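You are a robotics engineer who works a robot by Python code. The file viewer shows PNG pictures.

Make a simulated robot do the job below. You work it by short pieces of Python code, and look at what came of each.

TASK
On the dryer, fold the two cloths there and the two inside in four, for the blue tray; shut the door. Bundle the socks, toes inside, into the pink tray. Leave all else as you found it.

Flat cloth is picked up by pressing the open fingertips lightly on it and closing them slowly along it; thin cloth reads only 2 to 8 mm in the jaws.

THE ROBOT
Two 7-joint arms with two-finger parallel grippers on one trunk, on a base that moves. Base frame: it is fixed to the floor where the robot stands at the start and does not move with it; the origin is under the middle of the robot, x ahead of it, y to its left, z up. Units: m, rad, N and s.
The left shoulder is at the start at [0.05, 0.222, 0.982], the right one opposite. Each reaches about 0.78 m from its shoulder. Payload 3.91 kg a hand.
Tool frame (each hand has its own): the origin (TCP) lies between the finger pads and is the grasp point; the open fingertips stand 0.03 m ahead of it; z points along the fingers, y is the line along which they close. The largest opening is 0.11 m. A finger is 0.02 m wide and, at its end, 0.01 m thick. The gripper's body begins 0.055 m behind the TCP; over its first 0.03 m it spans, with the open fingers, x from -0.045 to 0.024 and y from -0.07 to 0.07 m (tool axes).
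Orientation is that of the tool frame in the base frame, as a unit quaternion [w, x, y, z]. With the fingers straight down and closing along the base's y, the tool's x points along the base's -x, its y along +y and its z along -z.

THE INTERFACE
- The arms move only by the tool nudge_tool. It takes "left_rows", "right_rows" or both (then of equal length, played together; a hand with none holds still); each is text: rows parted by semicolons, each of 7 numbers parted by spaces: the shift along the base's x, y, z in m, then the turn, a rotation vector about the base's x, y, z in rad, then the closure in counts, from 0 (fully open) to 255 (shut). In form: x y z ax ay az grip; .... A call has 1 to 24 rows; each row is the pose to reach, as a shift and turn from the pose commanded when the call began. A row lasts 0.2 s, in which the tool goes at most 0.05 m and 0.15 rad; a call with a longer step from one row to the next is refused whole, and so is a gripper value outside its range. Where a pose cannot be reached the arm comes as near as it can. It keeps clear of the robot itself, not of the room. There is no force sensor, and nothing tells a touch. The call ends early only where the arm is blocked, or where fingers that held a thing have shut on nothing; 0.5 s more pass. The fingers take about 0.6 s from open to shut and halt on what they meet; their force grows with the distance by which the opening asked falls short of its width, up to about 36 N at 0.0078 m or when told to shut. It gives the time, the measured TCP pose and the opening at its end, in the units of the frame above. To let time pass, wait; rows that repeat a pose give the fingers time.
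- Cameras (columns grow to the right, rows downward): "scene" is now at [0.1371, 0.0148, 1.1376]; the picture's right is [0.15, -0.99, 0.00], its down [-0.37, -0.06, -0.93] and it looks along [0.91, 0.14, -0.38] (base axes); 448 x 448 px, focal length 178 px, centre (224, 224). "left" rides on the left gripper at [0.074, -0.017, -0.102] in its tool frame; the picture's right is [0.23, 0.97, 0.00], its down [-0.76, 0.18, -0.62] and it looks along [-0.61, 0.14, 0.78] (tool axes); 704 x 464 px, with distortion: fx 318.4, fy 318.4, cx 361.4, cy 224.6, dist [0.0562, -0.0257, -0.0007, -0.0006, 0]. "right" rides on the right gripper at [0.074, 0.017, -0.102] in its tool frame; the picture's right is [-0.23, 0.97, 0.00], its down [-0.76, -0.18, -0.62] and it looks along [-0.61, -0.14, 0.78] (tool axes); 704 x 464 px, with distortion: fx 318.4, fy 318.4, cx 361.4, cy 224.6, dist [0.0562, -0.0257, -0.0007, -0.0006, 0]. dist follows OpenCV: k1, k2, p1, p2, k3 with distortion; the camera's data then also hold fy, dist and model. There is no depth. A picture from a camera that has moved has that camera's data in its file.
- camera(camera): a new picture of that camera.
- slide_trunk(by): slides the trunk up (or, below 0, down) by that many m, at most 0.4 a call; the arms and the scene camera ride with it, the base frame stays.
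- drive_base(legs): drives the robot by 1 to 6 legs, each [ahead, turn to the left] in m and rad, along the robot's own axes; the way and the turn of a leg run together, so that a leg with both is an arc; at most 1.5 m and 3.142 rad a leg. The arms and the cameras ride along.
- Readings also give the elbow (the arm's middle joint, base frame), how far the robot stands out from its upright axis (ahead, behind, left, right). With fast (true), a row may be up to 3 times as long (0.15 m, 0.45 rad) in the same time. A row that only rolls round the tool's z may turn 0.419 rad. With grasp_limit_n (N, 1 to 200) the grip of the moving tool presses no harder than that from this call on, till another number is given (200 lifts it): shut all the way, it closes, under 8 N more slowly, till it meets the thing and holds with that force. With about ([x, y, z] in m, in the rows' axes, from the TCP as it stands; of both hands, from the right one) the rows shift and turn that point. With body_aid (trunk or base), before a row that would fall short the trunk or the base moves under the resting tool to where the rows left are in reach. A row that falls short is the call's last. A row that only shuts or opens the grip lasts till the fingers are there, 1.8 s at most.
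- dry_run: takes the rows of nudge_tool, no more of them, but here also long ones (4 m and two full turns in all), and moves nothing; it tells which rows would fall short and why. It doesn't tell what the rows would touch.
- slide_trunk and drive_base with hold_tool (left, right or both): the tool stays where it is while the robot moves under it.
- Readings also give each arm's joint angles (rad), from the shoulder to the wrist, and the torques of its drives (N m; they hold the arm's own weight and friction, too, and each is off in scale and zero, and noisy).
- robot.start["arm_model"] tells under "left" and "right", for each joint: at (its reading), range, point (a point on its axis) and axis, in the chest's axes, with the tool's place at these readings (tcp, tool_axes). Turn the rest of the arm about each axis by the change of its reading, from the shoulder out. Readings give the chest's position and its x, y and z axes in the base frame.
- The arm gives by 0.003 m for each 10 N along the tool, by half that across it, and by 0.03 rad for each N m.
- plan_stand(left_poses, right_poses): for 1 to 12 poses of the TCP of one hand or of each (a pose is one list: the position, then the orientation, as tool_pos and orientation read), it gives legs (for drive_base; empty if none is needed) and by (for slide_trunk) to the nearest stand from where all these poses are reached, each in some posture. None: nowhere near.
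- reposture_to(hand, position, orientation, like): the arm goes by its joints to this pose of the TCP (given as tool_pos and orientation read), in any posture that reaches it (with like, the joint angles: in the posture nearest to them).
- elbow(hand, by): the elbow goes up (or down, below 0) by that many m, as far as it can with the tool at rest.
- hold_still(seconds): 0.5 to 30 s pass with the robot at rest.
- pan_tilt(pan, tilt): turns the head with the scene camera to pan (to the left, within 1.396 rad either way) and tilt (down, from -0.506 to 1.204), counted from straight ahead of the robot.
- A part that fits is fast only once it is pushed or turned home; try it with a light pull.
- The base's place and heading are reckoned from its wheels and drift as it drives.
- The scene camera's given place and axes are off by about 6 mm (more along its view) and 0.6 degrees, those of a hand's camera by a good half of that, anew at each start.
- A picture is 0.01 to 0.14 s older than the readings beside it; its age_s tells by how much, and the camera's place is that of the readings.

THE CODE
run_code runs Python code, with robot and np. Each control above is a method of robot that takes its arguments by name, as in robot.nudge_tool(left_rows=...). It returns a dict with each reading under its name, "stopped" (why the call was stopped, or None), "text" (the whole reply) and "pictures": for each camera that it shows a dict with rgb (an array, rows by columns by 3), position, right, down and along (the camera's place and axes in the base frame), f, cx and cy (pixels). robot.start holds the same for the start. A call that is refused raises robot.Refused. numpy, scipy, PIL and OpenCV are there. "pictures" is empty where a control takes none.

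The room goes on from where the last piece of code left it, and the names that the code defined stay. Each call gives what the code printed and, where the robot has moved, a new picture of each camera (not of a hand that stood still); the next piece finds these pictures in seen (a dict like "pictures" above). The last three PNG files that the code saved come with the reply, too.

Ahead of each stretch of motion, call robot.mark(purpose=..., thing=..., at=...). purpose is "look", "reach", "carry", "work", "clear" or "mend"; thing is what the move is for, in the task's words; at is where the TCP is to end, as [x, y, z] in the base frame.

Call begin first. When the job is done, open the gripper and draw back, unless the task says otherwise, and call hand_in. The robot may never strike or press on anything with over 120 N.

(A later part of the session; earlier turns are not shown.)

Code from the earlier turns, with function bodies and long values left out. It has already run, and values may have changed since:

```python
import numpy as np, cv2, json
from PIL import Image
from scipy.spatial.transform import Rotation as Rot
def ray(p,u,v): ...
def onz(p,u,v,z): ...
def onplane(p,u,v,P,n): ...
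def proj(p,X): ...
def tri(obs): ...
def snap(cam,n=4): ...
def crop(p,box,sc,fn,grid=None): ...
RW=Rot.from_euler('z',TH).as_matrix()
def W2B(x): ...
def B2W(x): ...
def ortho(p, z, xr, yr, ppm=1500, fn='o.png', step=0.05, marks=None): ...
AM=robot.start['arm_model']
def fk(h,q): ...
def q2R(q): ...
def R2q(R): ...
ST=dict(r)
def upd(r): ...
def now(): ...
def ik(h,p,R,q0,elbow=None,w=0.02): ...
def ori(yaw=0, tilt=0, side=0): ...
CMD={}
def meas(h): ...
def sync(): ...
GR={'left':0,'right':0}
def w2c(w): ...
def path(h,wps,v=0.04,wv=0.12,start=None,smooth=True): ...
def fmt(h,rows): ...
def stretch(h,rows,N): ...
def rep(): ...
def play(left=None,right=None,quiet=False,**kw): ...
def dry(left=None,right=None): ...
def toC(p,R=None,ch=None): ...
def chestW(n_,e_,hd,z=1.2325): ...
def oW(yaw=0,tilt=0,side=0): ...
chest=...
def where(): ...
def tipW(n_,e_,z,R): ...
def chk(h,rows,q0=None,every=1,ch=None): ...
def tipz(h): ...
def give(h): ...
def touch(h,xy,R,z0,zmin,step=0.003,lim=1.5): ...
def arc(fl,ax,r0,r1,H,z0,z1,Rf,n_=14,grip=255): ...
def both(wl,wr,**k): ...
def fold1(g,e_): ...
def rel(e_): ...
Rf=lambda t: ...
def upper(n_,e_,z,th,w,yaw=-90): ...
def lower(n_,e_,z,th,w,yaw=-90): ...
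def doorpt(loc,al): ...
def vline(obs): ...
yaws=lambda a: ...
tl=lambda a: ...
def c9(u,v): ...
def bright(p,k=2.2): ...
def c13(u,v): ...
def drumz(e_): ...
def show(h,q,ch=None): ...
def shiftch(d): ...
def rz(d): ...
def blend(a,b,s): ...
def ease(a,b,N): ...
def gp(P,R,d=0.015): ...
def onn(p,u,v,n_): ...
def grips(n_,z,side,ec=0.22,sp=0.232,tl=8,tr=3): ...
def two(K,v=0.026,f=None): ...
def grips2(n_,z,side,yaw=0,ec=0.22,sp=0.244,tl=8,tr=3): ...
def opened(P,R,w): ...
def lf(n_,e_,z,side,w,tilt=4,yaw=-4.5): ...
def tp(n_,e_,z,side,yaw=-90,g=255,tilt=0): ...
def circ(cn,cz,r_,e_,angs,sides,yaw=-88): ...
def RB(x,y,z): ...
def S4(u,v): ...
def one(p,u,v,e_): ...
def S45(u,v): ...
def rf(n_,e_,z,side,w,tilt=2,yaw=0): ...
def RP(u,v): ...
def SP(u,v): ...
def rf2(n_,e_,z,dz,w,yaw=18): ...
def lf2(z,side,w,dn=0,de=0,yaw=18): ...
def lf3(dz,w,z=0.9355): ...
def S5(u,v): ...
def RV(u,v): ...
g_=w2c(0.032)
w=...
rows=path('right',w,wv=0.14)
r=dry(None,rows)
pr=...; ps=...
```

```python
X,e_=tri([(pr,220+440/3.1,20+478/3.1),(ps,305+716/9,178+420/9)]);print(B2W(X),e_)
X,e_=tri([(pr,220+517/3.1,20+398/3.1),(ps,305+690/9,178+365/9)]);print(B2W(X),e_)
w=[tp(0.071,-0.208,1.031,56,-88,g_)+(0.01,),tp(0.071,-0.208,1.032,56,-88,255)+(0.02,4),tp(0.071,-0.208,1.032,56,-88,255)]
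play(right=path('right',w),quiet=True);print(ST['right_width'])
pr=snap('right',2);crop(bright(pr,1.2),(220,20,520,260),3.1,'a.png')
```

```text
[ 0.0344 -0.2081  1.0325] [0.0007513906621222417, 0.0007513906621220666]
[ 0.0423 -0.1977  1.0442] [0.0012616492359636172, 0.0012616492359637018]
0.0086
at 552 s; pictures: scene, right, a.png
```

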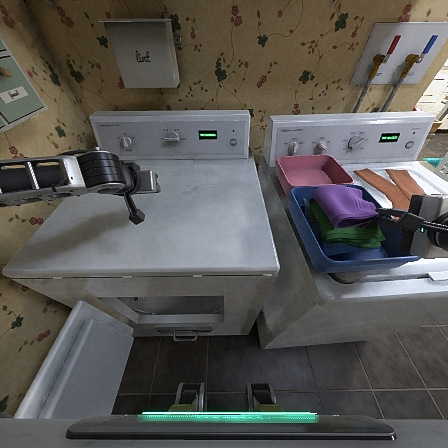

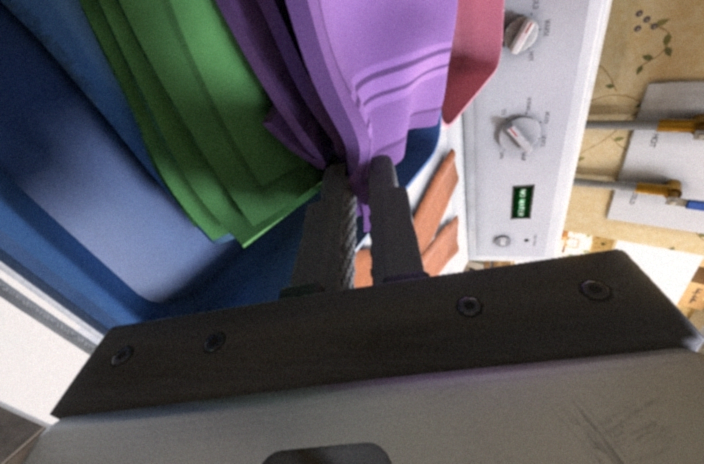

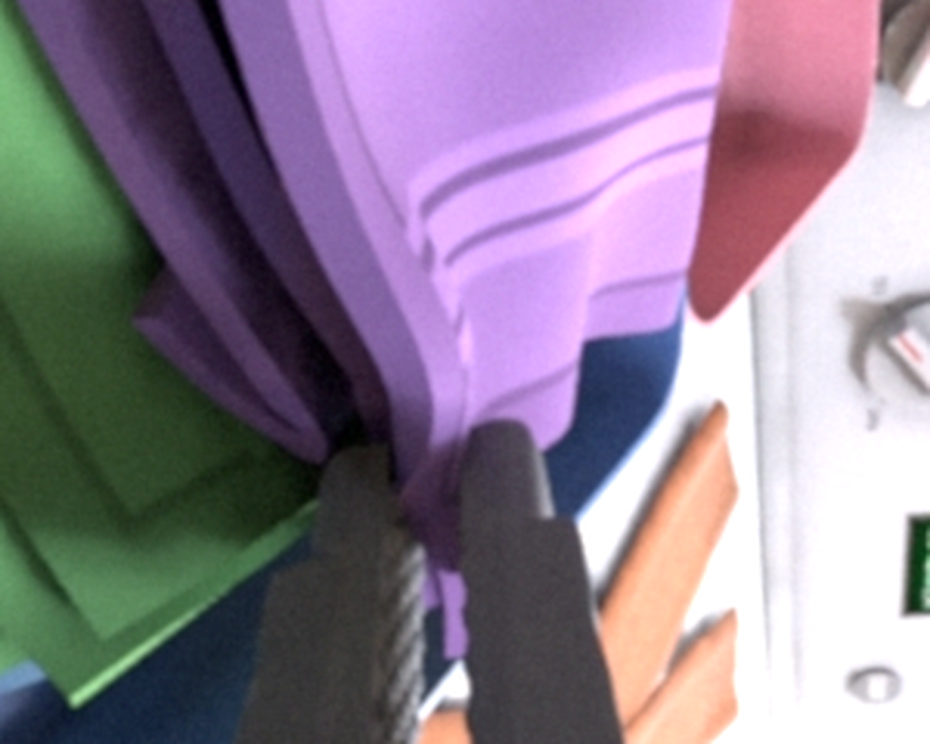

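```python
w=[tp(0.074,-0.204,1.058,56,-88,255)+(0.012,),tp(0.08,-0.198,1.085,54,-88,255)+(0.012,)]
play(right=path('right',w),quiet=True);print(ST['right_width'])
pr=snap('right',2);crop(bright(pr,1.4),(160,0,520,260),2.7,'a.png');ps=snap('scene',6);crop(bright(ps,1.6),(305,165,410,255),9,'b.png')
```

```text
0.0086
at 554 s; pictures: scene, right, a.png, b.png
```

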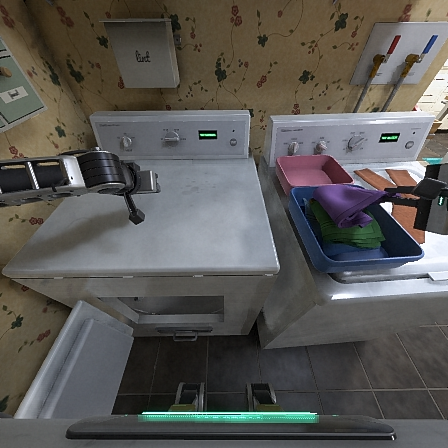

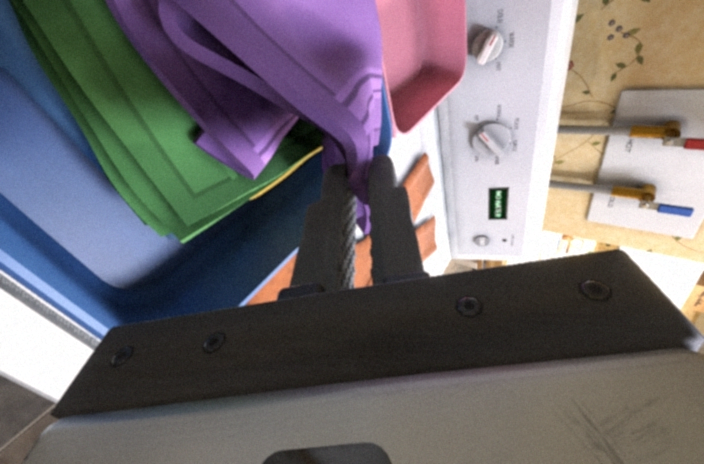

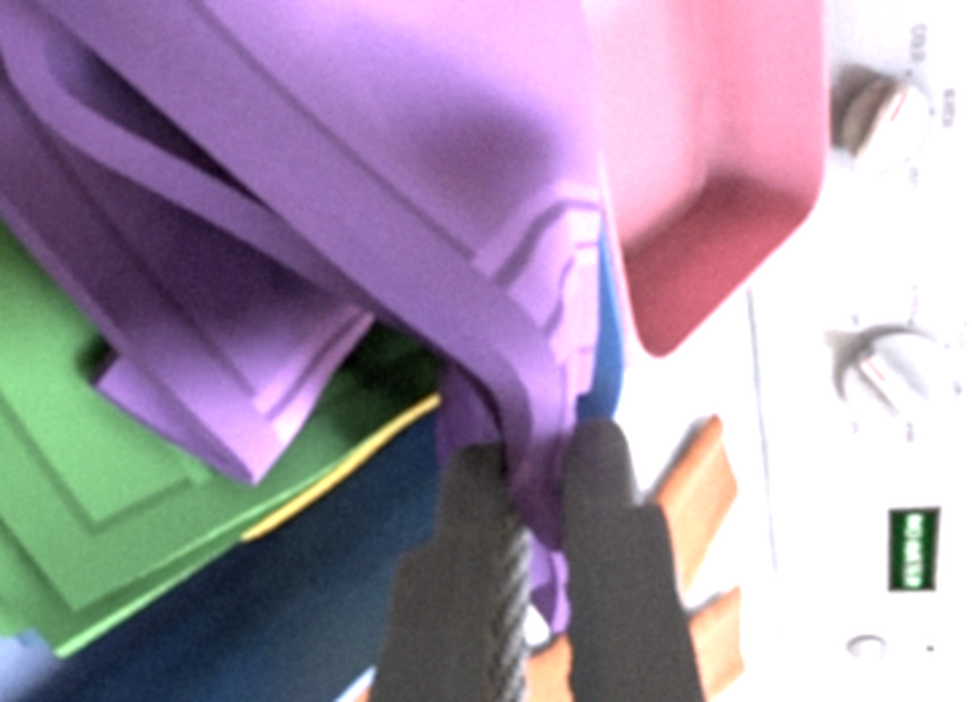

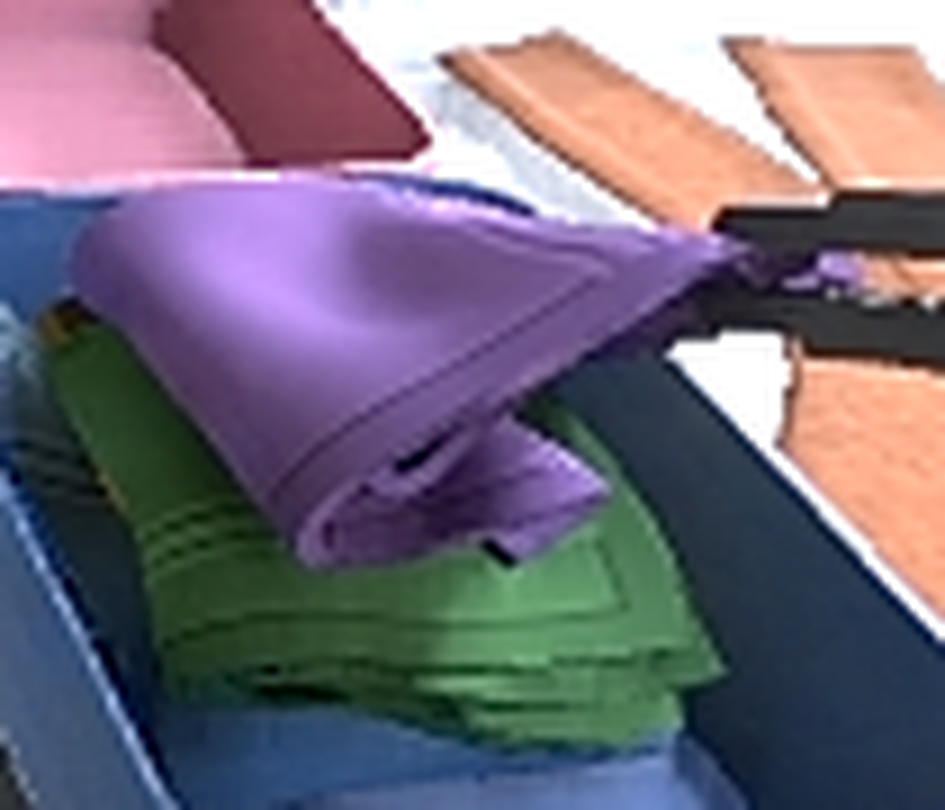

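```python
w=[tp(0.10,-0.18,1.14,48,-88,255)+(0.02,),tp(0.125,-0.155,1.20,40,-88,255)+(0.02,),tp(0.135,-0.14,1.24,35,-88,255)+(0.02,)]
rows=path('right',w);chk('right',rows,every=3);r=dry(None,rows)
if 'every row' in r['text']:
    robot.mark(purpose='mend',thing='purple cloth: lift it off the stack',at=list(rows[-1][0]))
    play(right=rows,quiet=True);print(ST['right_width'])
    pr=snap('right',1);ps=snap('scene',2);crop(bright(ps,1.4),(280,70,448,270),4.5,'b.png')
```

```text
0 [ 0.061 -0.194  1.117] [ 1.71  1.72 -1.69  2.37 -2.2   0.88 -0.74] err 0.0000 0.000 elb [-0.33 -0.36  1.22]
3 [ 0.078 -0.181  1.16 ] [ 1.8   1.58 -1.57  2.28 -1.97  1.1  -0.8 ] err 0.0000 0.000 elb [-0.29 -0.36  1.23]
6 [ 0.099 -0.162  1.207] [ 1.91  1.37 -1.5   2.12 -1.79  1.32 -0.83] err 0.0000 0.000 elb [-0.23 -0.35  1.26]
9 [ 0.114 -0.146  1.251] [ 1.99  1.2  -1.46  1.94 -1.66  1.5  -0.86] err 0.0000 0.000 elb [-0.19 -0.33  1.28]
10 [ 0.118 -0.141  1.265] [ 2.01  1.14 -1.45  1.88 -1.63  1.55 -0.87] err 0.0000 0.000 elb [-0.18 -0.32  1.29]
every row is in reach
0.0081
at 557 s; pictures: scene, right, b.png
```

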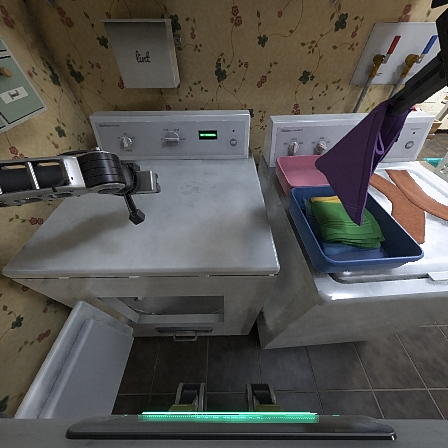

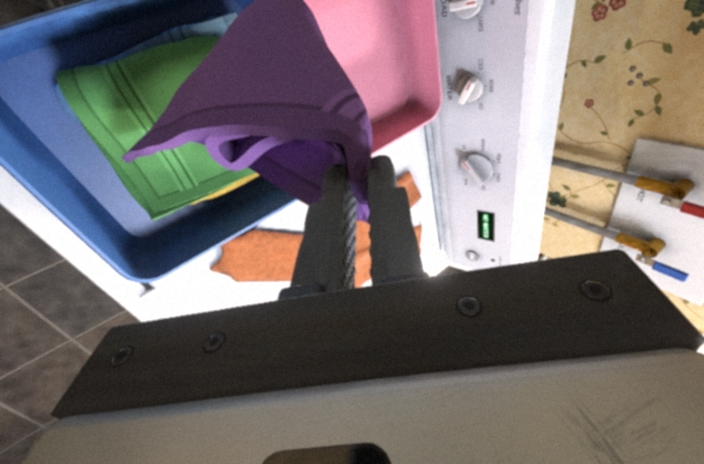

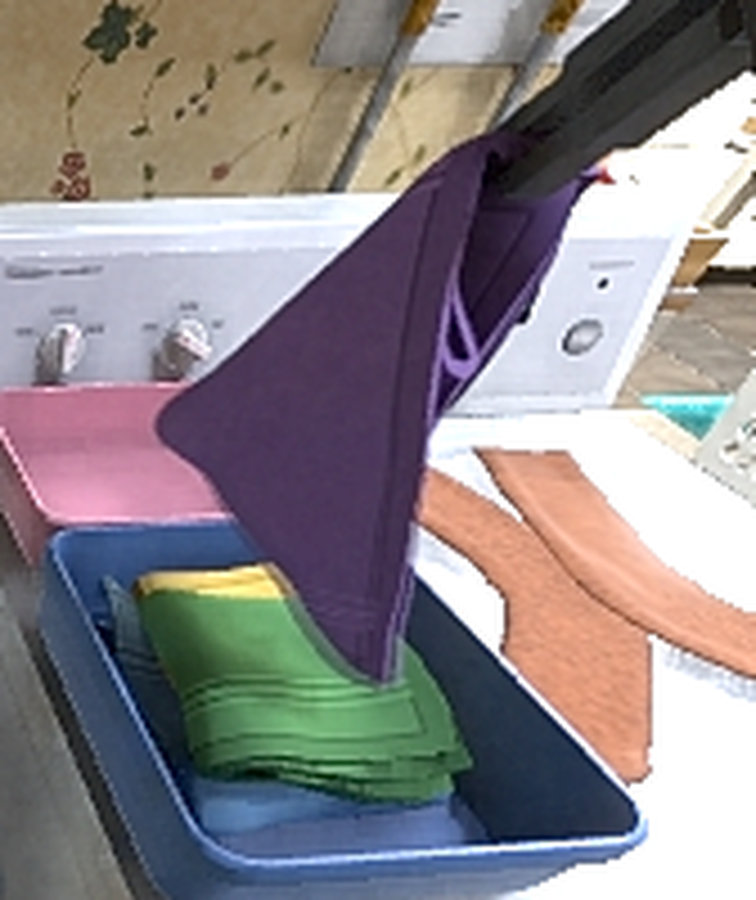

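```python
w=[tp(0.135,-0.12,1.285,33,-88,255)+(0.02,),tp(0.15,0.0,1.28,28,-89,255)+(0.03,),tp(0.16,0.13,1.245,22,-90,255)+(0.03,)]
rows=path('right',w);chk('right',rows,every=3);r=dry(None,rows)
if 'every row' in r['text']:
    robot.mark(purpose='mend',thing='purple cloth: back to the dryer to refold',at=list(W2B([-0.145,0.13,1.27])))
    play(right=rows,quiet=True);print(ST['right_width'])
    r=upd(robot.drive_base(legs=[[-0.29,0]]));print(r['stopped']);sync();rep();where()
    pr=snap('right',1);ps=snap('scene',1);crop(bright(ps,1.3),(140,70,340,270),4.5,'b.png')
```

```text
0 [ 0.118 -0.134  1.28 ] [ 2.05  1.1  -1.45  1.84 -1.6   1.58 -0.87] err 0.0000 0.000 elb [-0.17 -0.32  1.3 ]
3 [ 0.122 -0.097  1.309] [ 2.1   0.95 -1.43  1.74 -1.56  1.67 -0.81] err 0.0000 0.000 elb [-0.14 -0.29  1.33]
6 [ 0.132 -0.024  1.307] [ 2.1   0.73 -1.45  1.66 -1.54  1.69 -0.66] err 0.0000 0.000 elb [-0.11 -0.24  1.35]
9 [0.141 0.052 1.293] [ 2.07  0.51 -1.48  1.55 -1.52  1.69 -0.54] err 0.0000 0.000 elb [-0.07 -0.19  1.36]
12 [0.149 0.13  1.273] [ 2.04  0.26 -1.5   1.36 -1.51  1.68 -0.47] err 0.0000 0.000 elb [-0.05 -0.12  1.36]
every row is in reach
0.0046
None
left W [-0.119   0.3915  1.0304] err(mm) [0. 0. 0.] rot [0. 0. 0.] w 0.0505 elb [-0.411  0.616  1.215] 
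   q [1.501, 0.942, -1.716, 1.977, 0.674, -1.15, 1.375] tau [11.47, -0.58, 6.03, 1.21, -0.76, -0.04, -0.09]
right W [-0.1499  0.1313  1.2725] err(mm) [0. 0. 0.] rot [0. 0. 0.] w 0.0046 elb [-0.343 -0.118  1.366] 
   q [2.044, 0.267, -1.506, 1.377, -1.503, 1.669, -0.461] tau [9.16, 1.19, 4.57, -2.24, -0.33, -0.29, 0.21]
base [-0.6535  0.164   0.    ] -0.38496090399042776 chest z 1.2313
at 565 s; pictures: scene, right, left, b.png
```

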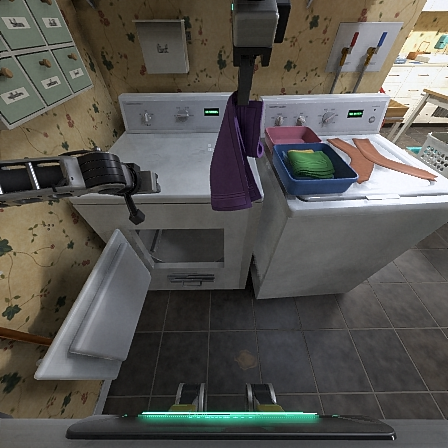

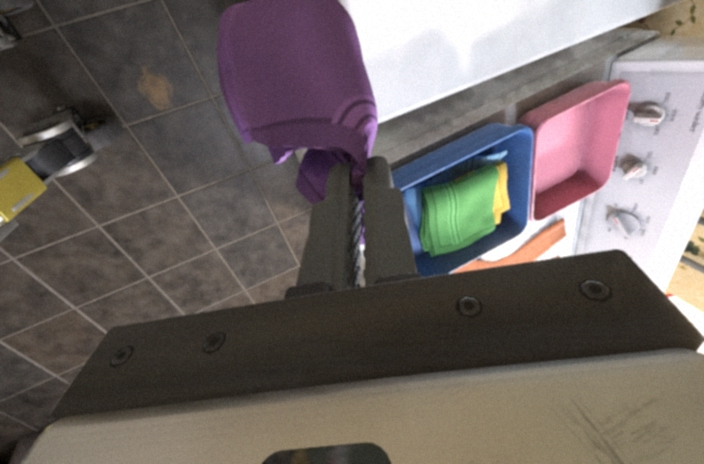

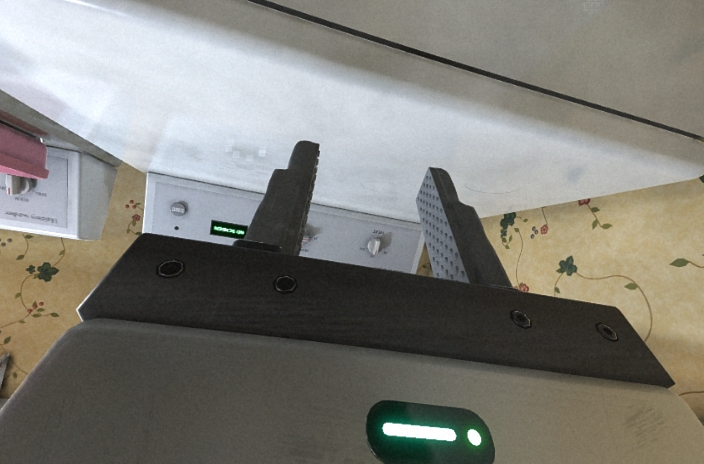

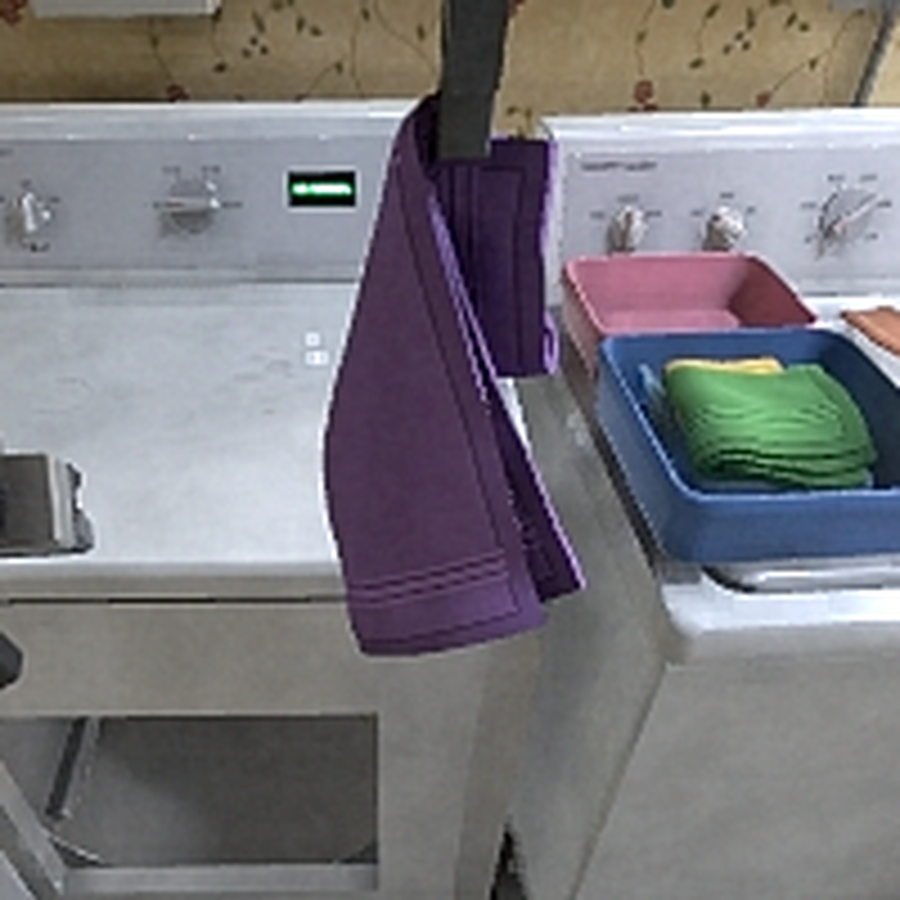

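```python
Pr,Rr_=CMD['right'];N=22;R2_=[]
for i in range(1,N+1):
    s=0.6*(0.5-0.5*np.cos(np.pi*i/N))+0.4*i/N
    R2_.append((Pr+(W2B([-0.15,0.15,1.25])-Pr)*s,oW(-90-135*s,0,22*max(0,1-2*s)),255))
print(max(Rot.from_matrix(R2_[i+1][1]@R2_[i][1].T).magnitude() for i in range(N-1)))
L2=ease((*CMD['left'],GR['left']),(W2B([-0.24,0.30,1.0]),oW(-50,74,0),w2c(0.05)),N)
chk('right',R2_,every=4);chk('left',L2,every=7);r=dry(L2,R2_)
```

```text
0.15085012255512675
0 [-0.15   0.132  1.272] [ 2.05  0.25 -1.51  1.35 -1.49  1.69 -0.42] err 0.0000 0.000 elb [-0.34 -0.11  1.37]
4 [-0.15   0.134  1.269] [ 2.05  0.15 -1.54  1.17 -1.42  1.8  -0.16] err 0.0000 0.000 elb [-0.34 -0.08  1.37]
8 [-0.15   0.138  1.264] [ 2.03  0.07 -1.55  0.97 -1.31  1.89  0.24] err 0.0000 0.000 elb [-0.34 -0.06  1.36]
12 [-0.15   0.143  1.259] [ 2.01  0.08 -1.56  0.93 -1.23  1.86  0.8 ] err 0.0000 0.000 elb [-0.33 -0.06  1.36]
16 [-0.15   0.147  1.254] [ 2.03  0.07 -1.61  0.94 -1.2   1.83  1.31] err 0.0000 0.000 elb [-0.33 -0.06  1.36]
20 [-0.15  0.15  1.25] [ 2.03  0.06 -1.64  0.94 -1.17  1.81  1.64] err 0.0000 0.000 elb [-0.34 -0.06  1.36]
21 [-0.15  0.15  1.25] [ 2.04  0.06 -1.64  0.94 -1.17  1.81  1.69] err 0.0000 0.000 elb [-0.34 -0.06  1.36]
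0 [-0.12   0.391  1.03 ] [ 1.5   0.95 -1.72  1.98  0.67 -1.15  1.37] err 0.0000 0.000 elb [-0.41  0.62  1.22]
7 [-0.154  0.365  1.022] [ 1.41  1.08 -1.74  2.15  0.42 -0.88  1.37] err 0.0000 0.000 elb [-0.45  0.64  1.2 ]
14 [-0.212  0.321  1.007] [ 1.12  1.23 -1.67  2.22 -0.19 -0.38  1.49] err 0.0000 0.000 elb [-0.5   0.66  1.18]
21 [-0.24  0.3   1.  ] [ 0.71  1.23 -1.32  2.18 -0.64 -0.12  1.69] err 0.0000 0.000 elb [-0.52  0.66  1.15]
every row is in reach
at 568 s; pictures: scene
```

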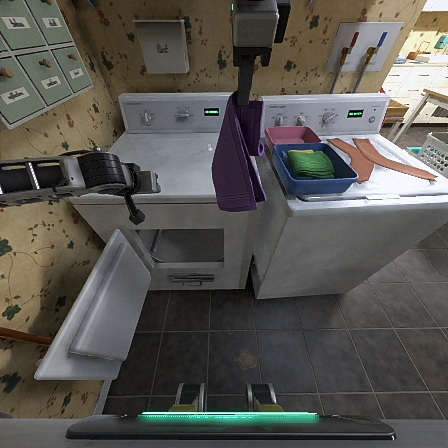

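```python
robot.mark(purpose='reach',thing='free corner of the purple cloth',at=list(W2B([-0.19,0.2,0.99])))
r=upd(robot.elbow(hand='left',by=-0.2));sync()
Pr,Rr_=CMD['right'];N=24;R2_=[]
for i in range(1,N+1):
    s=0.55*(0.5-0.5*np.cos(np.pi*i/N))+0.45*i/N
    R2_.append((Pr+(W2B([-0.15,0.15,1.25])-Pr)*s,oW(-90-135*s,0,22*max(0,1-2*s)),255))
L2=ease((*CMD['left'],GR['left']),(W2B([-0.24,0.30,1.0]),oW(-50,74,0),w2c(0.05)),N)
chk('left',L2,every=7);r=dry(L2,R2_)
if 'every row' in r['text']:
    play(L2,R2_)
    pl=snap('left',1);pr=snap('right',1);ps=snap('scene',1);crop(bright(ps,1.3),(140,70,340,270),4.5,'b.png');Image.fromarray(bright(pl,1.4)['rgb']).save('a.png')
```

```text
0 [-0.12   0.391  1.03 ] [ 0.53  0.51 -0.42  1.98  0.29 -1.55  0.61] err 0.0000 0.000 elb [-0.45  0.52  1.01]
7 [-0.149  0.368  1.023] [ 0.35  0.61 -0.37  2.13  0.4  -1.3   0.51] err 0.0000 0.000 elb [-0.5   0.55  1.  ]
14 [-0.203  0.328  1.009] [ 0.07  0.82 -0.35  2.22  0.68 -0.72  0.22] err 0.0000 0.000 elb [-0.57  0.6   1.02]
21 [-0.238  0.302  1.001] [ 0.13  1.05 -0.61  2.18  1.04 -0.26 -0.14] err 0.0000 0.000 elb [-0.56  0.64  1.08]
23 [-0.24  0.3   1.  ] [ 0.15  1.07 -0.64  2.18  1.08 -0.22 -0.18] err 0.0000 0.000 elb [-0.56  0.64  1.08]
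every row is in reach
left W [-0.2398  0.3     0.9998] err(mm) [ 0.2  0.  -0.2] rot [-0.  -0.   0.2] w 0.0505 elb [-0.563  0.64   1.08 ] 
   q [0.145, 1.063, -0.635, 2.176, 1.072, -0.229, -0.18] tau [5.08, 4.48, 4.65, 4.13, -0.18, 0.77, -0.09]
right W [-0.1492  0.1504  1.2505] err(mm) [0.8 0.4 0.5] rot [0.2 0.  0.2] w 0.0043 elb [-0.339 -0.055  1.371] 
   q [2.068, 0.056, -1.705, 0.927, -1.105, 1.784, 1.667] tau [9.44, 1.86, 3.64, -3.16, -0.09, -0.01, 0.19]
at 577 s; pictures: scene, right, left, b.png, a.png
```

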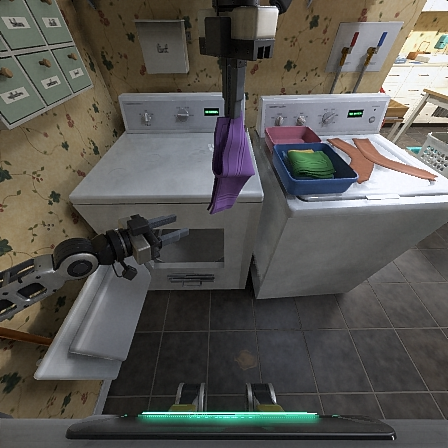

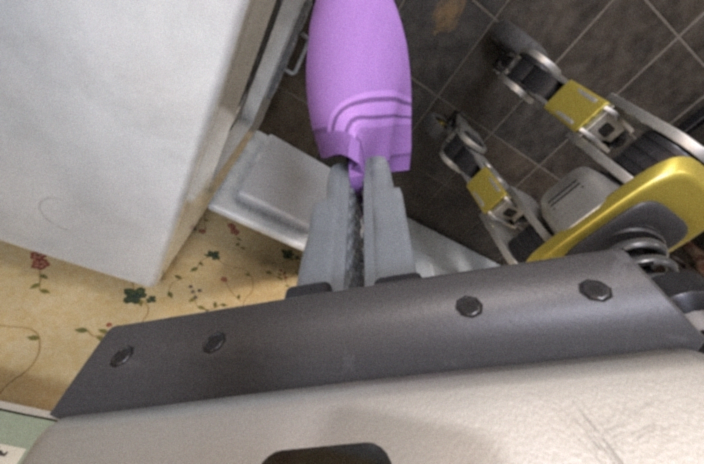

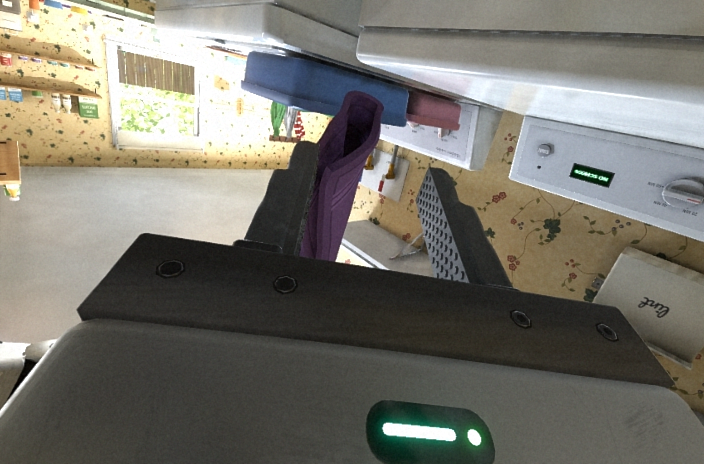

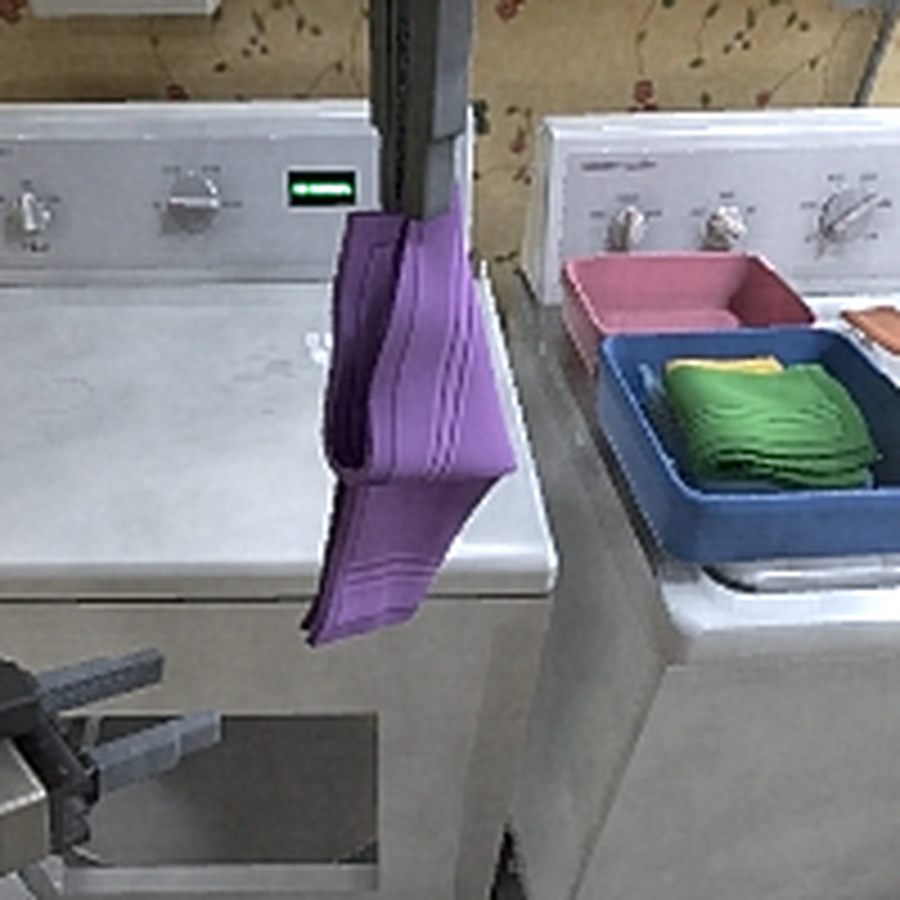

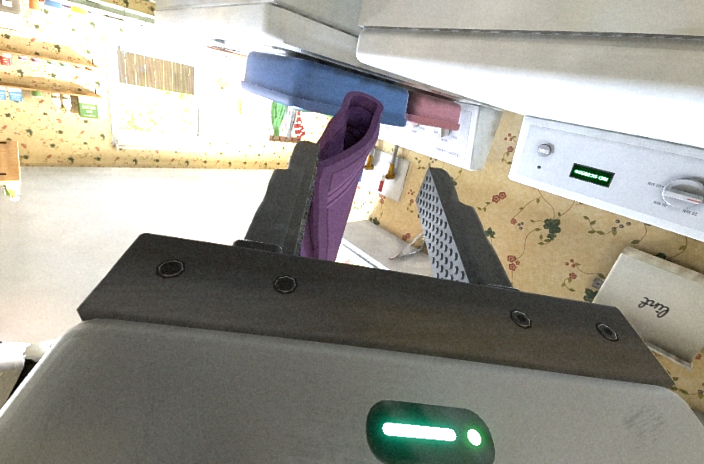

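```python
pl=snap('left',2);ps=snap('scene',3)
crop(bright(pl,1.8),(290,70,410,270),5,'a.png');crop(bright(ps,1.4),(195,165,265,225),14,'b.png')
```

```text
at 578 s; pictures: a.png, b.png
```

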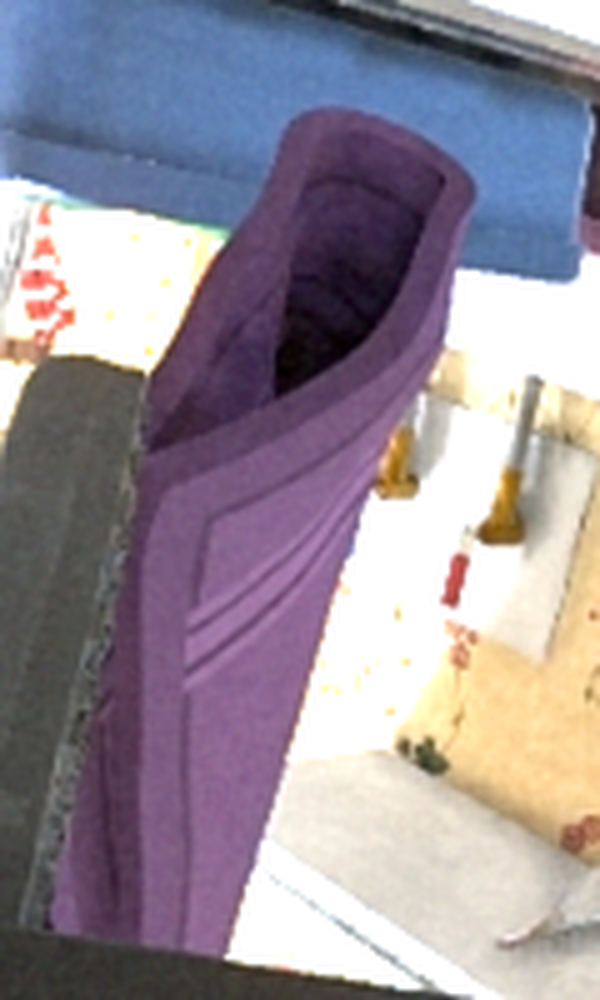

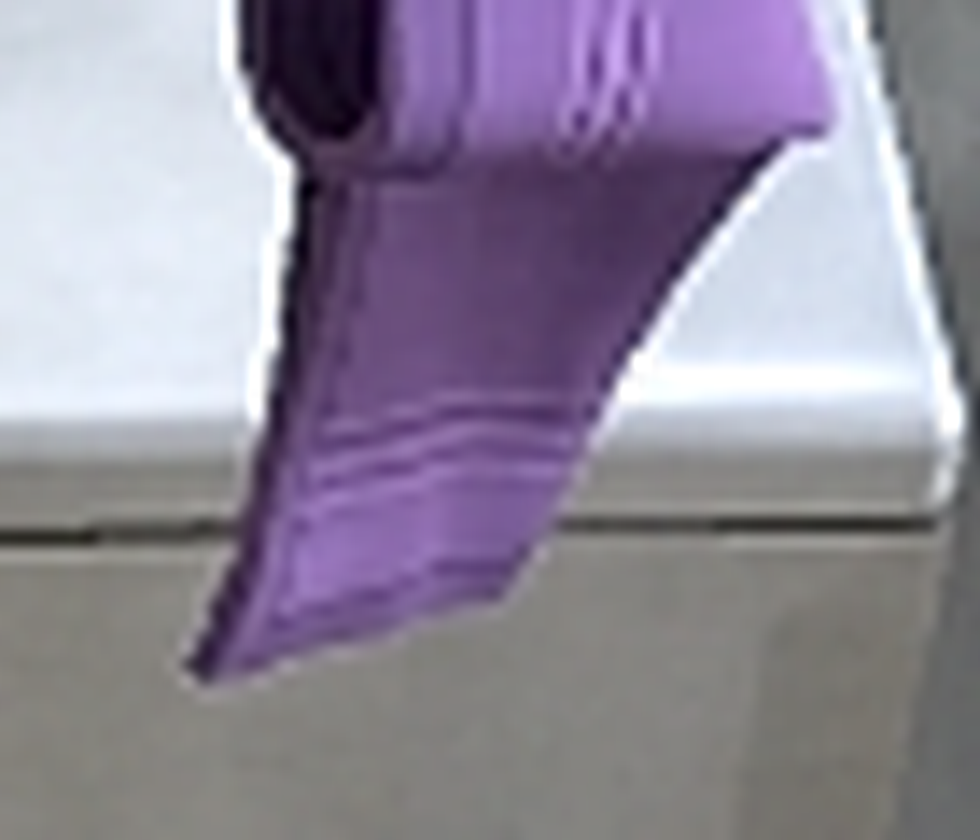

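```python
ps=snap('scene',6);pl=snap('left',4);pr=snap('right',4)
crop(ps,(100,60,340,300),4,'s.png')
Image.fromarray(pl['rgb']).resize((1056,696)).save('l.png')
Image.fromarray(pr['rgb']).resize((1056,696)).save('r.png')
rep();where()
for a,b in [((209.5,213.5),(320,166)),((231,207.5),(367,96))]:
    X,er=tri([(ps,*a),(pl,*b)]);print(B2W(X),er)
```

```text
left W [-0.2398  0.3     0.9998] err(mm) [ 0.2  0.  -0.2] rot [-0.  -0.   0.2] w 0.0505 elb [-0.563  0.64   1.08 ] 
   q [0.145, 1.063, -0.635, 2.176, 1.072, -0.229, -0.18] tau [5.08, 4.48, 4.65, 4.13, -0.18, 0.77, -0.09]
right W [-0.1492  0.1504  1.2505] err(mm) [0.8 0.4 0.5] rot [0.2 0.  0.2] w 0.0043 elb [-0.339 -0.055  1.371] 
   q [2.068, 0.056, -1.705, 0.927, -1.105, 1.784, 1.667] tau [9.44, 1.86, 3.64, -3.16, -0.09, -0.01, 0.19]
base [-0.654  0.164  0.   ] -0.38496090399042776 chest z 1.231
[-0.1916  0.2052  1.0051] [0.0044744778975838225, 0.0044744778975835415]
[-0.1073  0.146   0.9523] [0.009000452528176918, 0.009000452528176488]
at 578 s; pictures: s.png, l.png, r.png
```

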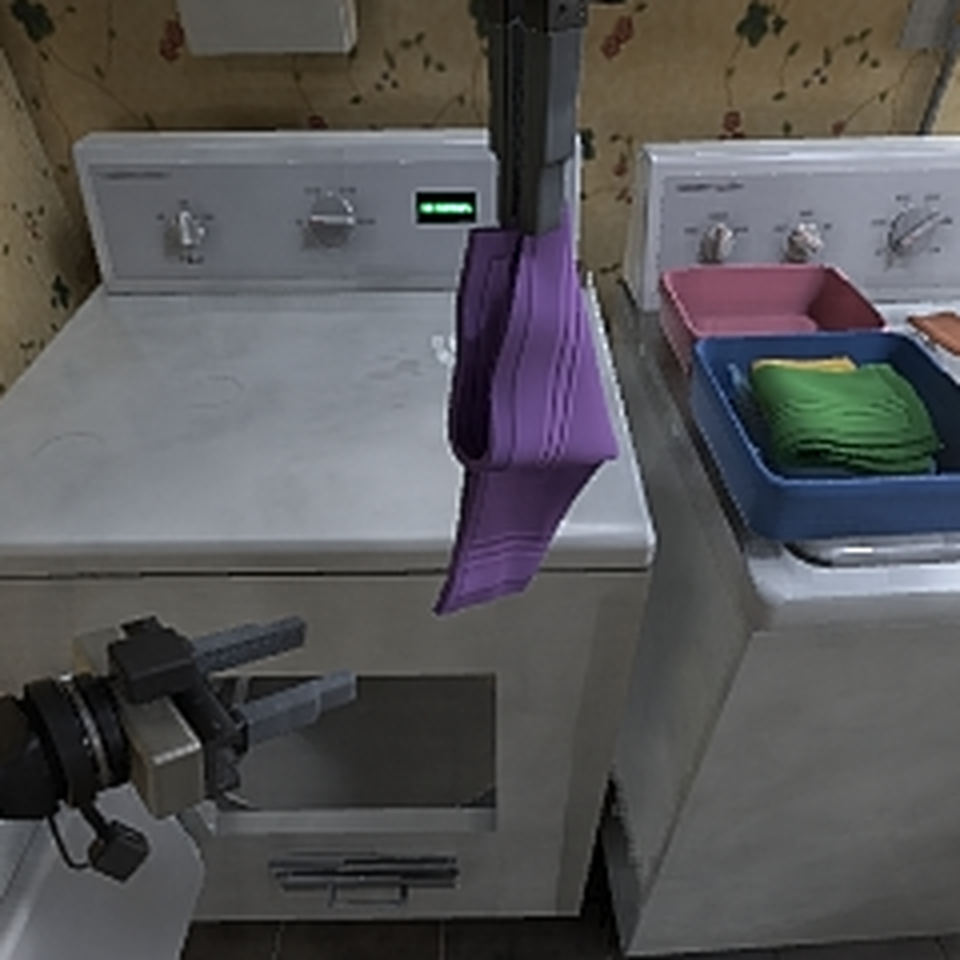

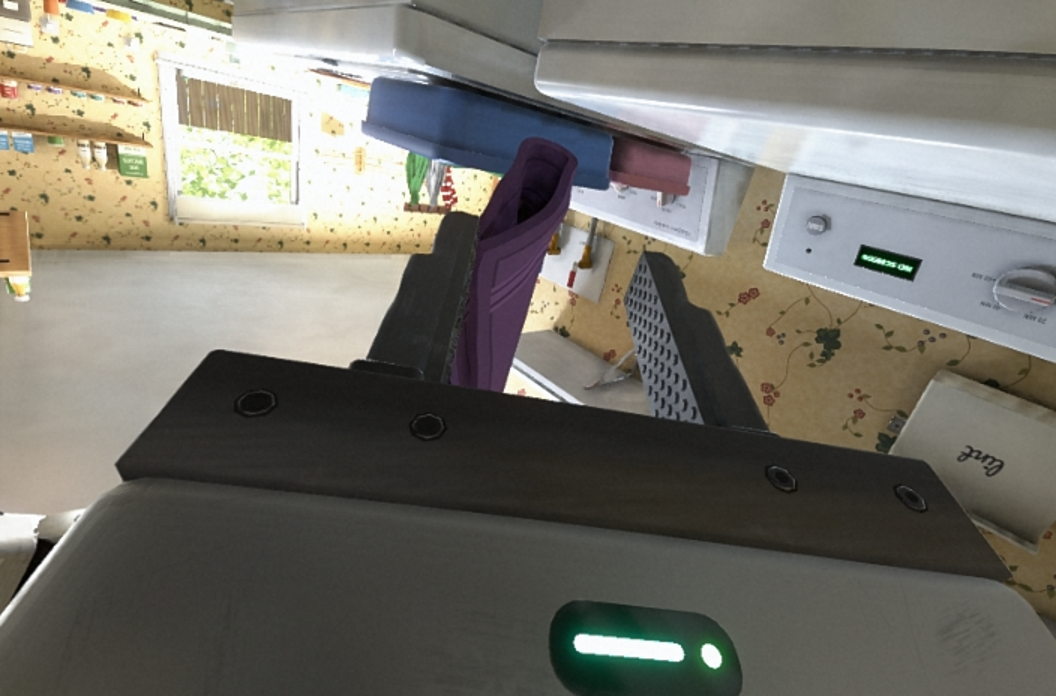

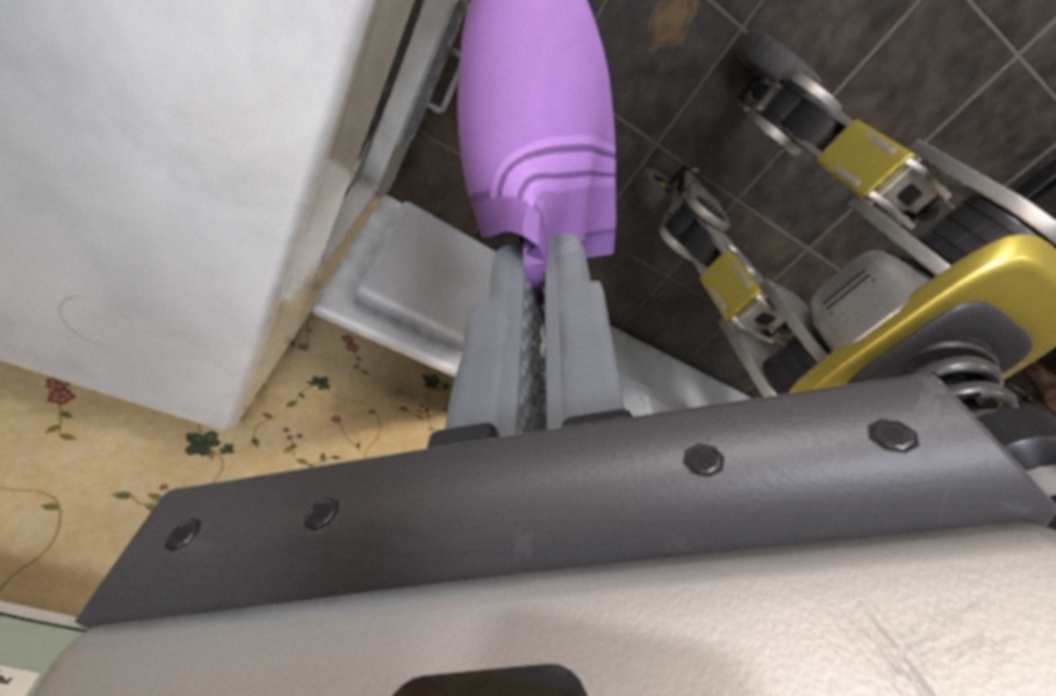

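```python
crop(ps,(195,165,265,225),14,'s.png')
crop(bright(pl,1.8),(280,70,420,280),4.5,'l.png')
for h in ('left','right'):
    print([j['range'] for j in robot.start['arm_model'][h]['joints']] if 'joints' in robot.start['arm_model'][h] else robot.start['arm_model'][h])
```

```text
{'at': [1.09764, 0.44995, -1.00985, 1.28875, 1.06238, -1.75144, 0.67073], 'range': [[-1.15192, 2.96706], [-0.40143, 2.56563], [-2.56563, 2.56563], [0.03491, 2.51327], [-2.86234, 2.86234], [-2.00713, 2.00713], [-3.00197, 3.00197]], 'point': [[0.05, 0.1578, 0.0], [0.05, 0.2222, 0.0], [0.1216, 0.2611, -0.0366], [0.2999, 0.3364, -0.116], [0.3832, 0.2927, -0.1091], [0.5341, 0.1729, -0.074], [0.5341, 0.1729, -0.129]], 'axis': [[0.0, -1.0, 0.0], [0.4557, 0.0, 0.8901], [-0.8015, -0.4349, 0.4104], [-0.18, -0.479, -0.8592], [-0.7708, 0.6114, -0.1793], [-0.6215, -0.7834, 0.0004], [0.0005, 0.0002, 1.0]], 'slides': [False, False, False, False, False, False, False], 'tcp': [0.5341, 0.1729, -0.264], 'tool_axes': [[-1.0, -0.0001, 0.0005], [-0.0001, 1.0, -0.0002], [-0.0005, -0.0002, -1.0]]}
{'at': [0.91595, 0.74386, -0.93427, 1.4474, -2.05181, 1.65335, -2.61014], 'range': [[-1.15192, 2.96706], [-0.40143, 2.56563], [-2.56563, 2.56563], [0.03491, 2.51327], [-2.86234, 2.86234], [-2.00713, 2.00713], [-3.00197, 3.00197]], 'point': [[0.05, -0.1578, 0.0], [0.05, -0.2222, 0.0], [0.1021, -0.2827, -0.04], [0.2396, -0.4119, -0.1306], [0.3284, -0.3804, -0.1321], [0.4968, -0.2817, -0.1158], [0.4968, -0.2816, -0.1708]], 'axis': [[0.0, -1.0, 0.0], [-0.6091, 0.0, -0.7931], [0.5836, -0.6771, -0.4482], [0.1706, -0.4374, 0.883], [0.8597, 0.5039, 0.0835], [-0.5058, 0.8627, 0.0011], [0.0003, 0.0014, -1.0]], 'slides': [False, False, False, False, False, False, False], 'tcp': [0.4968, -0.2814, -0.3058], 'tool_axes': [[-1.0, 0.0011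, -0.0003], [0.0011, 1.0, 0.0014], [0.0003, 0.0014, -1.0]]}
at 578 s; pictures: s.png, l.png
```

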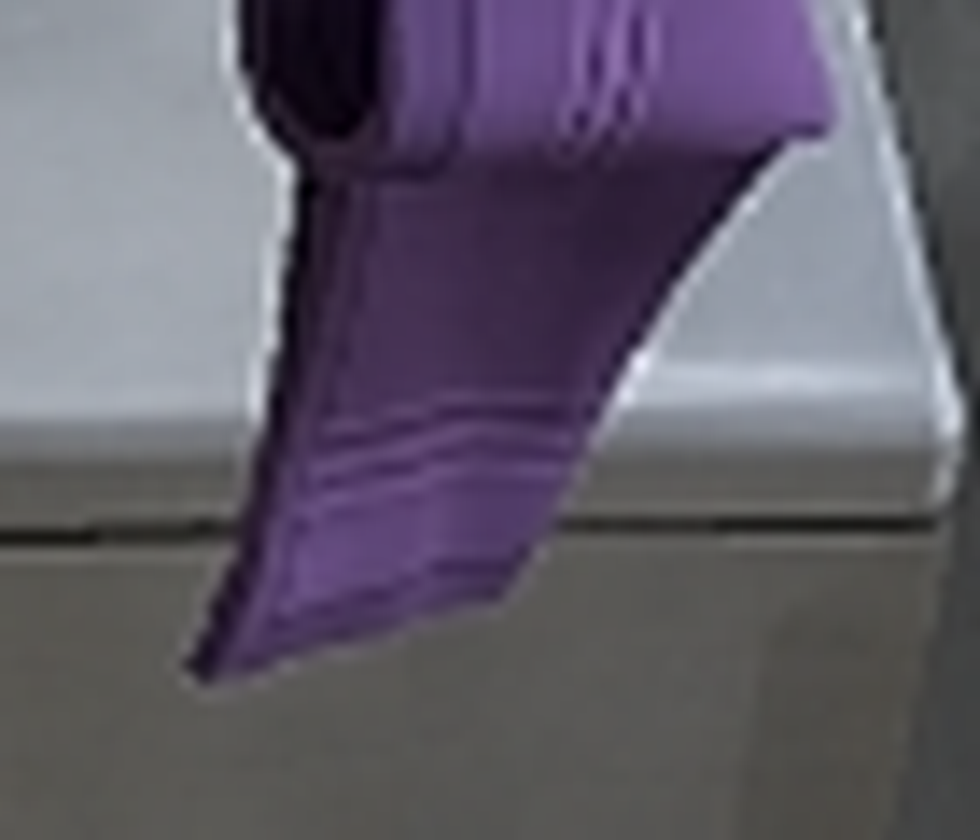

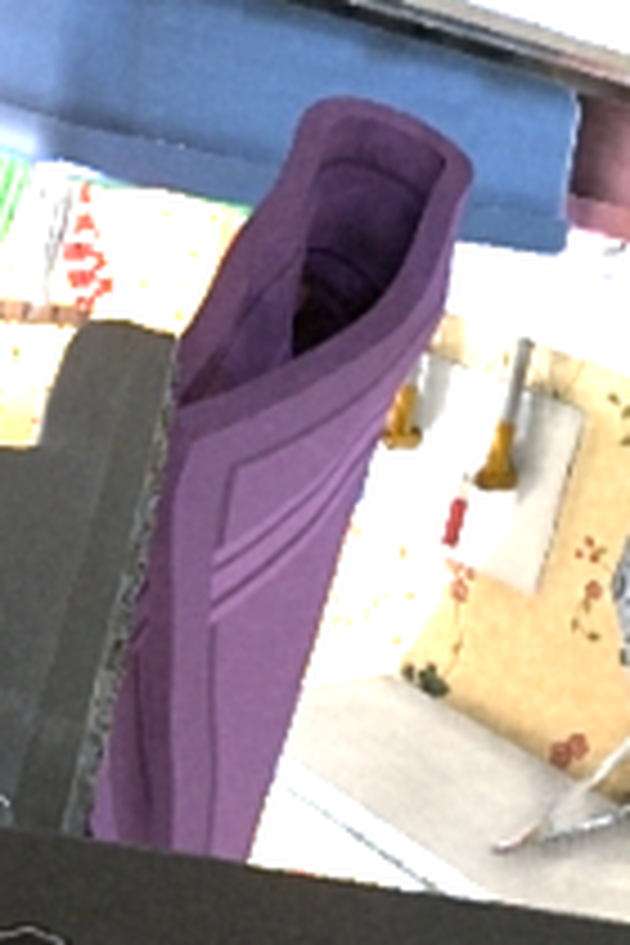

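```python
A,er=tri([(ps,209.3,213.3),(pl,319,165)]);A=B2W(A);print(A,er)
Bn,er=tri([(ps,231,207.5),(pl,349,96)]);Bn=B2W(Bn);print(Bn,er,np.linalg.norm(A-Bn))
Bf=onn(pl,382,106,Bn[0]+0.02);print(Bf)
# mid points of each layer along the hem
Mn,er=tri([(ps,225,208.8),(pl,338,118)]);print(B2W(Mn),er)
c,Rc=chest();print(B2W(c), B2W(c+Rc@np.array([0.05,0.2222,0])))
lo,hi=np.array(AM['left']['range']).T
q0=np.array(ST['left_joint angles'])
for tilt in (120,135,150):
    R=oW(-38,tilt,0);P=W2B([-0.150,0.178,0.985])
    q,ep,e2,pts=ik('left',*toC(P,R,(c,Rc)),q0,w=0.01)
    print(tilt,q.round(2),round(ep,4),round(e2,3),'elb',B2W(c+Rc@pts[3]).round(2),'wr',B2W(c+Rc@pts[5]).round(2))
```

```text
[-0.1917  0.2052  1.0051] [0.003624488680423291, 0.003624488680423219]
[-0.1207  0.1433  0.959 ] [0.003504606624909112, 0.0035046066249094622] 0.10490528041128296
[-0.1007  0.1712  0.9626]
[-0.1454  0.1624  0.9772] [0.0035140948021524982, 0.003514094802152488]
[-0.6524  0.1644  1.231 ] [-0.6018  0.3864  1.231 ]
120 [ 0.38  0.33 -0.95  1.36  0.66  0.75 -0.17] 0.0 0.0 elb [-0.48  0.47  0.97] wr [-0.28  0.28  0.89]
135 [ 0.46  0.19 -0.99  1.03  0.56  1.16 -0.05] 0.0 0.0 elb [-0.46  0.42  0.97] wr [-0.26  0.26  0.85]
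150 [ 0.61 -0.05 -1.01  0.5   0.54  1.64  0.07] 0.0001 0.0 elb [-0.42  0.35  0.99] wr [-0.22  0.24  0.82]
at 578 s; pictures: none, as the robot has not moved
```

```python
hd=np.array([0.082,-0.048,-0.044]);hd/=np.linalg.norm(hd)
mm=np.array([0.5,0.866,0]);axs=np.cross(hd,mm);axs*=np.sign(axs[2]);print(hd,axs)
Hm=A+0.062*hd;print(Hm)
Rg=oW(-30,143,0)
def tipP(t,R): return W2B(t)-0.03*R[:,2]
pre=Hm-0.02*axs-0.02*hd
rowsL=path('left',[(tipP([-0.215,0.235,0.965],oW(-38,110,0)),oW(-38,110,0),w2c(0.07)),(tipP(pre,Rg),Rg,w2c(0.08))],v=0.03)
q1=chk('left',rowsL,every=2)
g=(tipP(Hm+0.035*axs,Rg),Rg,255)
q2=chk('left',[g],q0=q1)
def Rfin(side,dl=-12,yaw=90): return oW(yaw,0,side)@Rot.from_euler('y',dl,degrees=True).as_matrix()
print((Rfin(-22)[:,2]@RW),(Rfin(-22,12)[:,2]@RW), 'strip axis in tool',Rg.T@(RW@axs))
r=dry(left=rowsL)
```

```text
[ 0.7831 -0.4584 -0.4202] [ 0.3639 -0.2101  0.9074]
[-0.1432  0.1768  0.979 ]
0 [-0.24   0.292  0.992] [ 0.08  0.99 -0.64  2.14  1.02 -0.1  -0.23] err 0.0000 0.000 elb [-0.57  0.63  1.06]
2 [-0.239  0.276  0.977] [ 0.05  0.87 -0.74  2.02  0.92  0.2  -0.28] err 0.0000 0.000 elb [-0.58  0.61  1.03]
4 [-0.238  0.26   0.962] [ 0.06  0.73 -0.84  1.84  0.79  0.5  -0.27] err 0.0000 0.000 elb [-0.57  0.57  1.  ]
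6 [-0.226  0.242  0.953] [ 0.13  0.56 -0.91  1.6   0.67  0.8  -0.23] err 0.0000 0.000 elb [-0.55  0.53  0.97]
8 [-0.204  0.22   0.949] [ 0.25  0.34 -0.95  1.26  0.58  1.11 -0.18] err 0.0000 0.000 elb [-0.52  0.47  0.96]
10 [-0.182  0.199  0.945] [ 0.41  0.07 -0.95  0.77  0.52  1.49 -0.11] err 0.0000 0.000 elb [-0.47  0.39  0.96]
0 [-0.146  0.178  0.987] [ 0.49  0.04 -0.93  0.81  0.54  1.37 -0.12] err 0.0000 0.000 elb [-0.45  0.38  0.97]
[ 0.3664  0.2079 -0.9069] [ 0.3664 -0.2079 -0.9069] strip axis in tool [-0.2105 -0.      0.9776]
every row is in reach
at 578 s; pictures: scene
```

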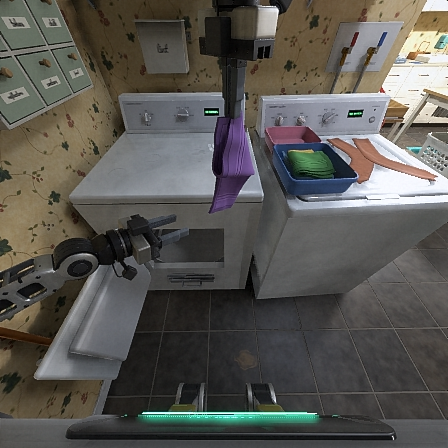

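```python
robot.mark(purpose='reach',thing='purple cloth',at=[float(x) for x in g[0]])
play(left=rowsL)
ps=snap('scene',6);pl=snap('left',4)
crop(ps,(160,150,290,280),7,'s.png')
Image.fromarray(bright(pl,1.5)['rgb']).resize((1056,696)).save('l.png')
print(proj(pl,W2B(A)),proj(pl,W2B(Hm)),proj(pl,W2B(Bn)))
```

```text
left W [-0.1821  0.1997  0.9453] err(mm) [-0.3  0.5  0. ] rot [-0.3  0.2  0.3] w 0.0786 elb [-0.474  0.39   0.962] 
   q [0.405, 0.066, -0.932, 0.764, 0.508, 1.494, -0.103] tau [8.74, -2.57, 1.39, 4.53, -0.05, 0.38, -0.14]
right W [-0.1495  0.1506  1.2505] err(mm) [0.5 0.6 0.5] rot [ 0.2  0.  -0.1] w 0.0043 elb [-0.339 -0.055  1.371] 
   q [2.068, 0.056, -1.707, 0.929, -1.105, 1.784, 1.674] tau [9.55, 2.62, 3.58, -2.91, -0.07, -0.08, 0.24]
[[343.5656 231.8399]] [[367.1848 124.1055]] [[348.986   15.4533]]
at 581 s; pictures: scene, left, s.png, l.png
```

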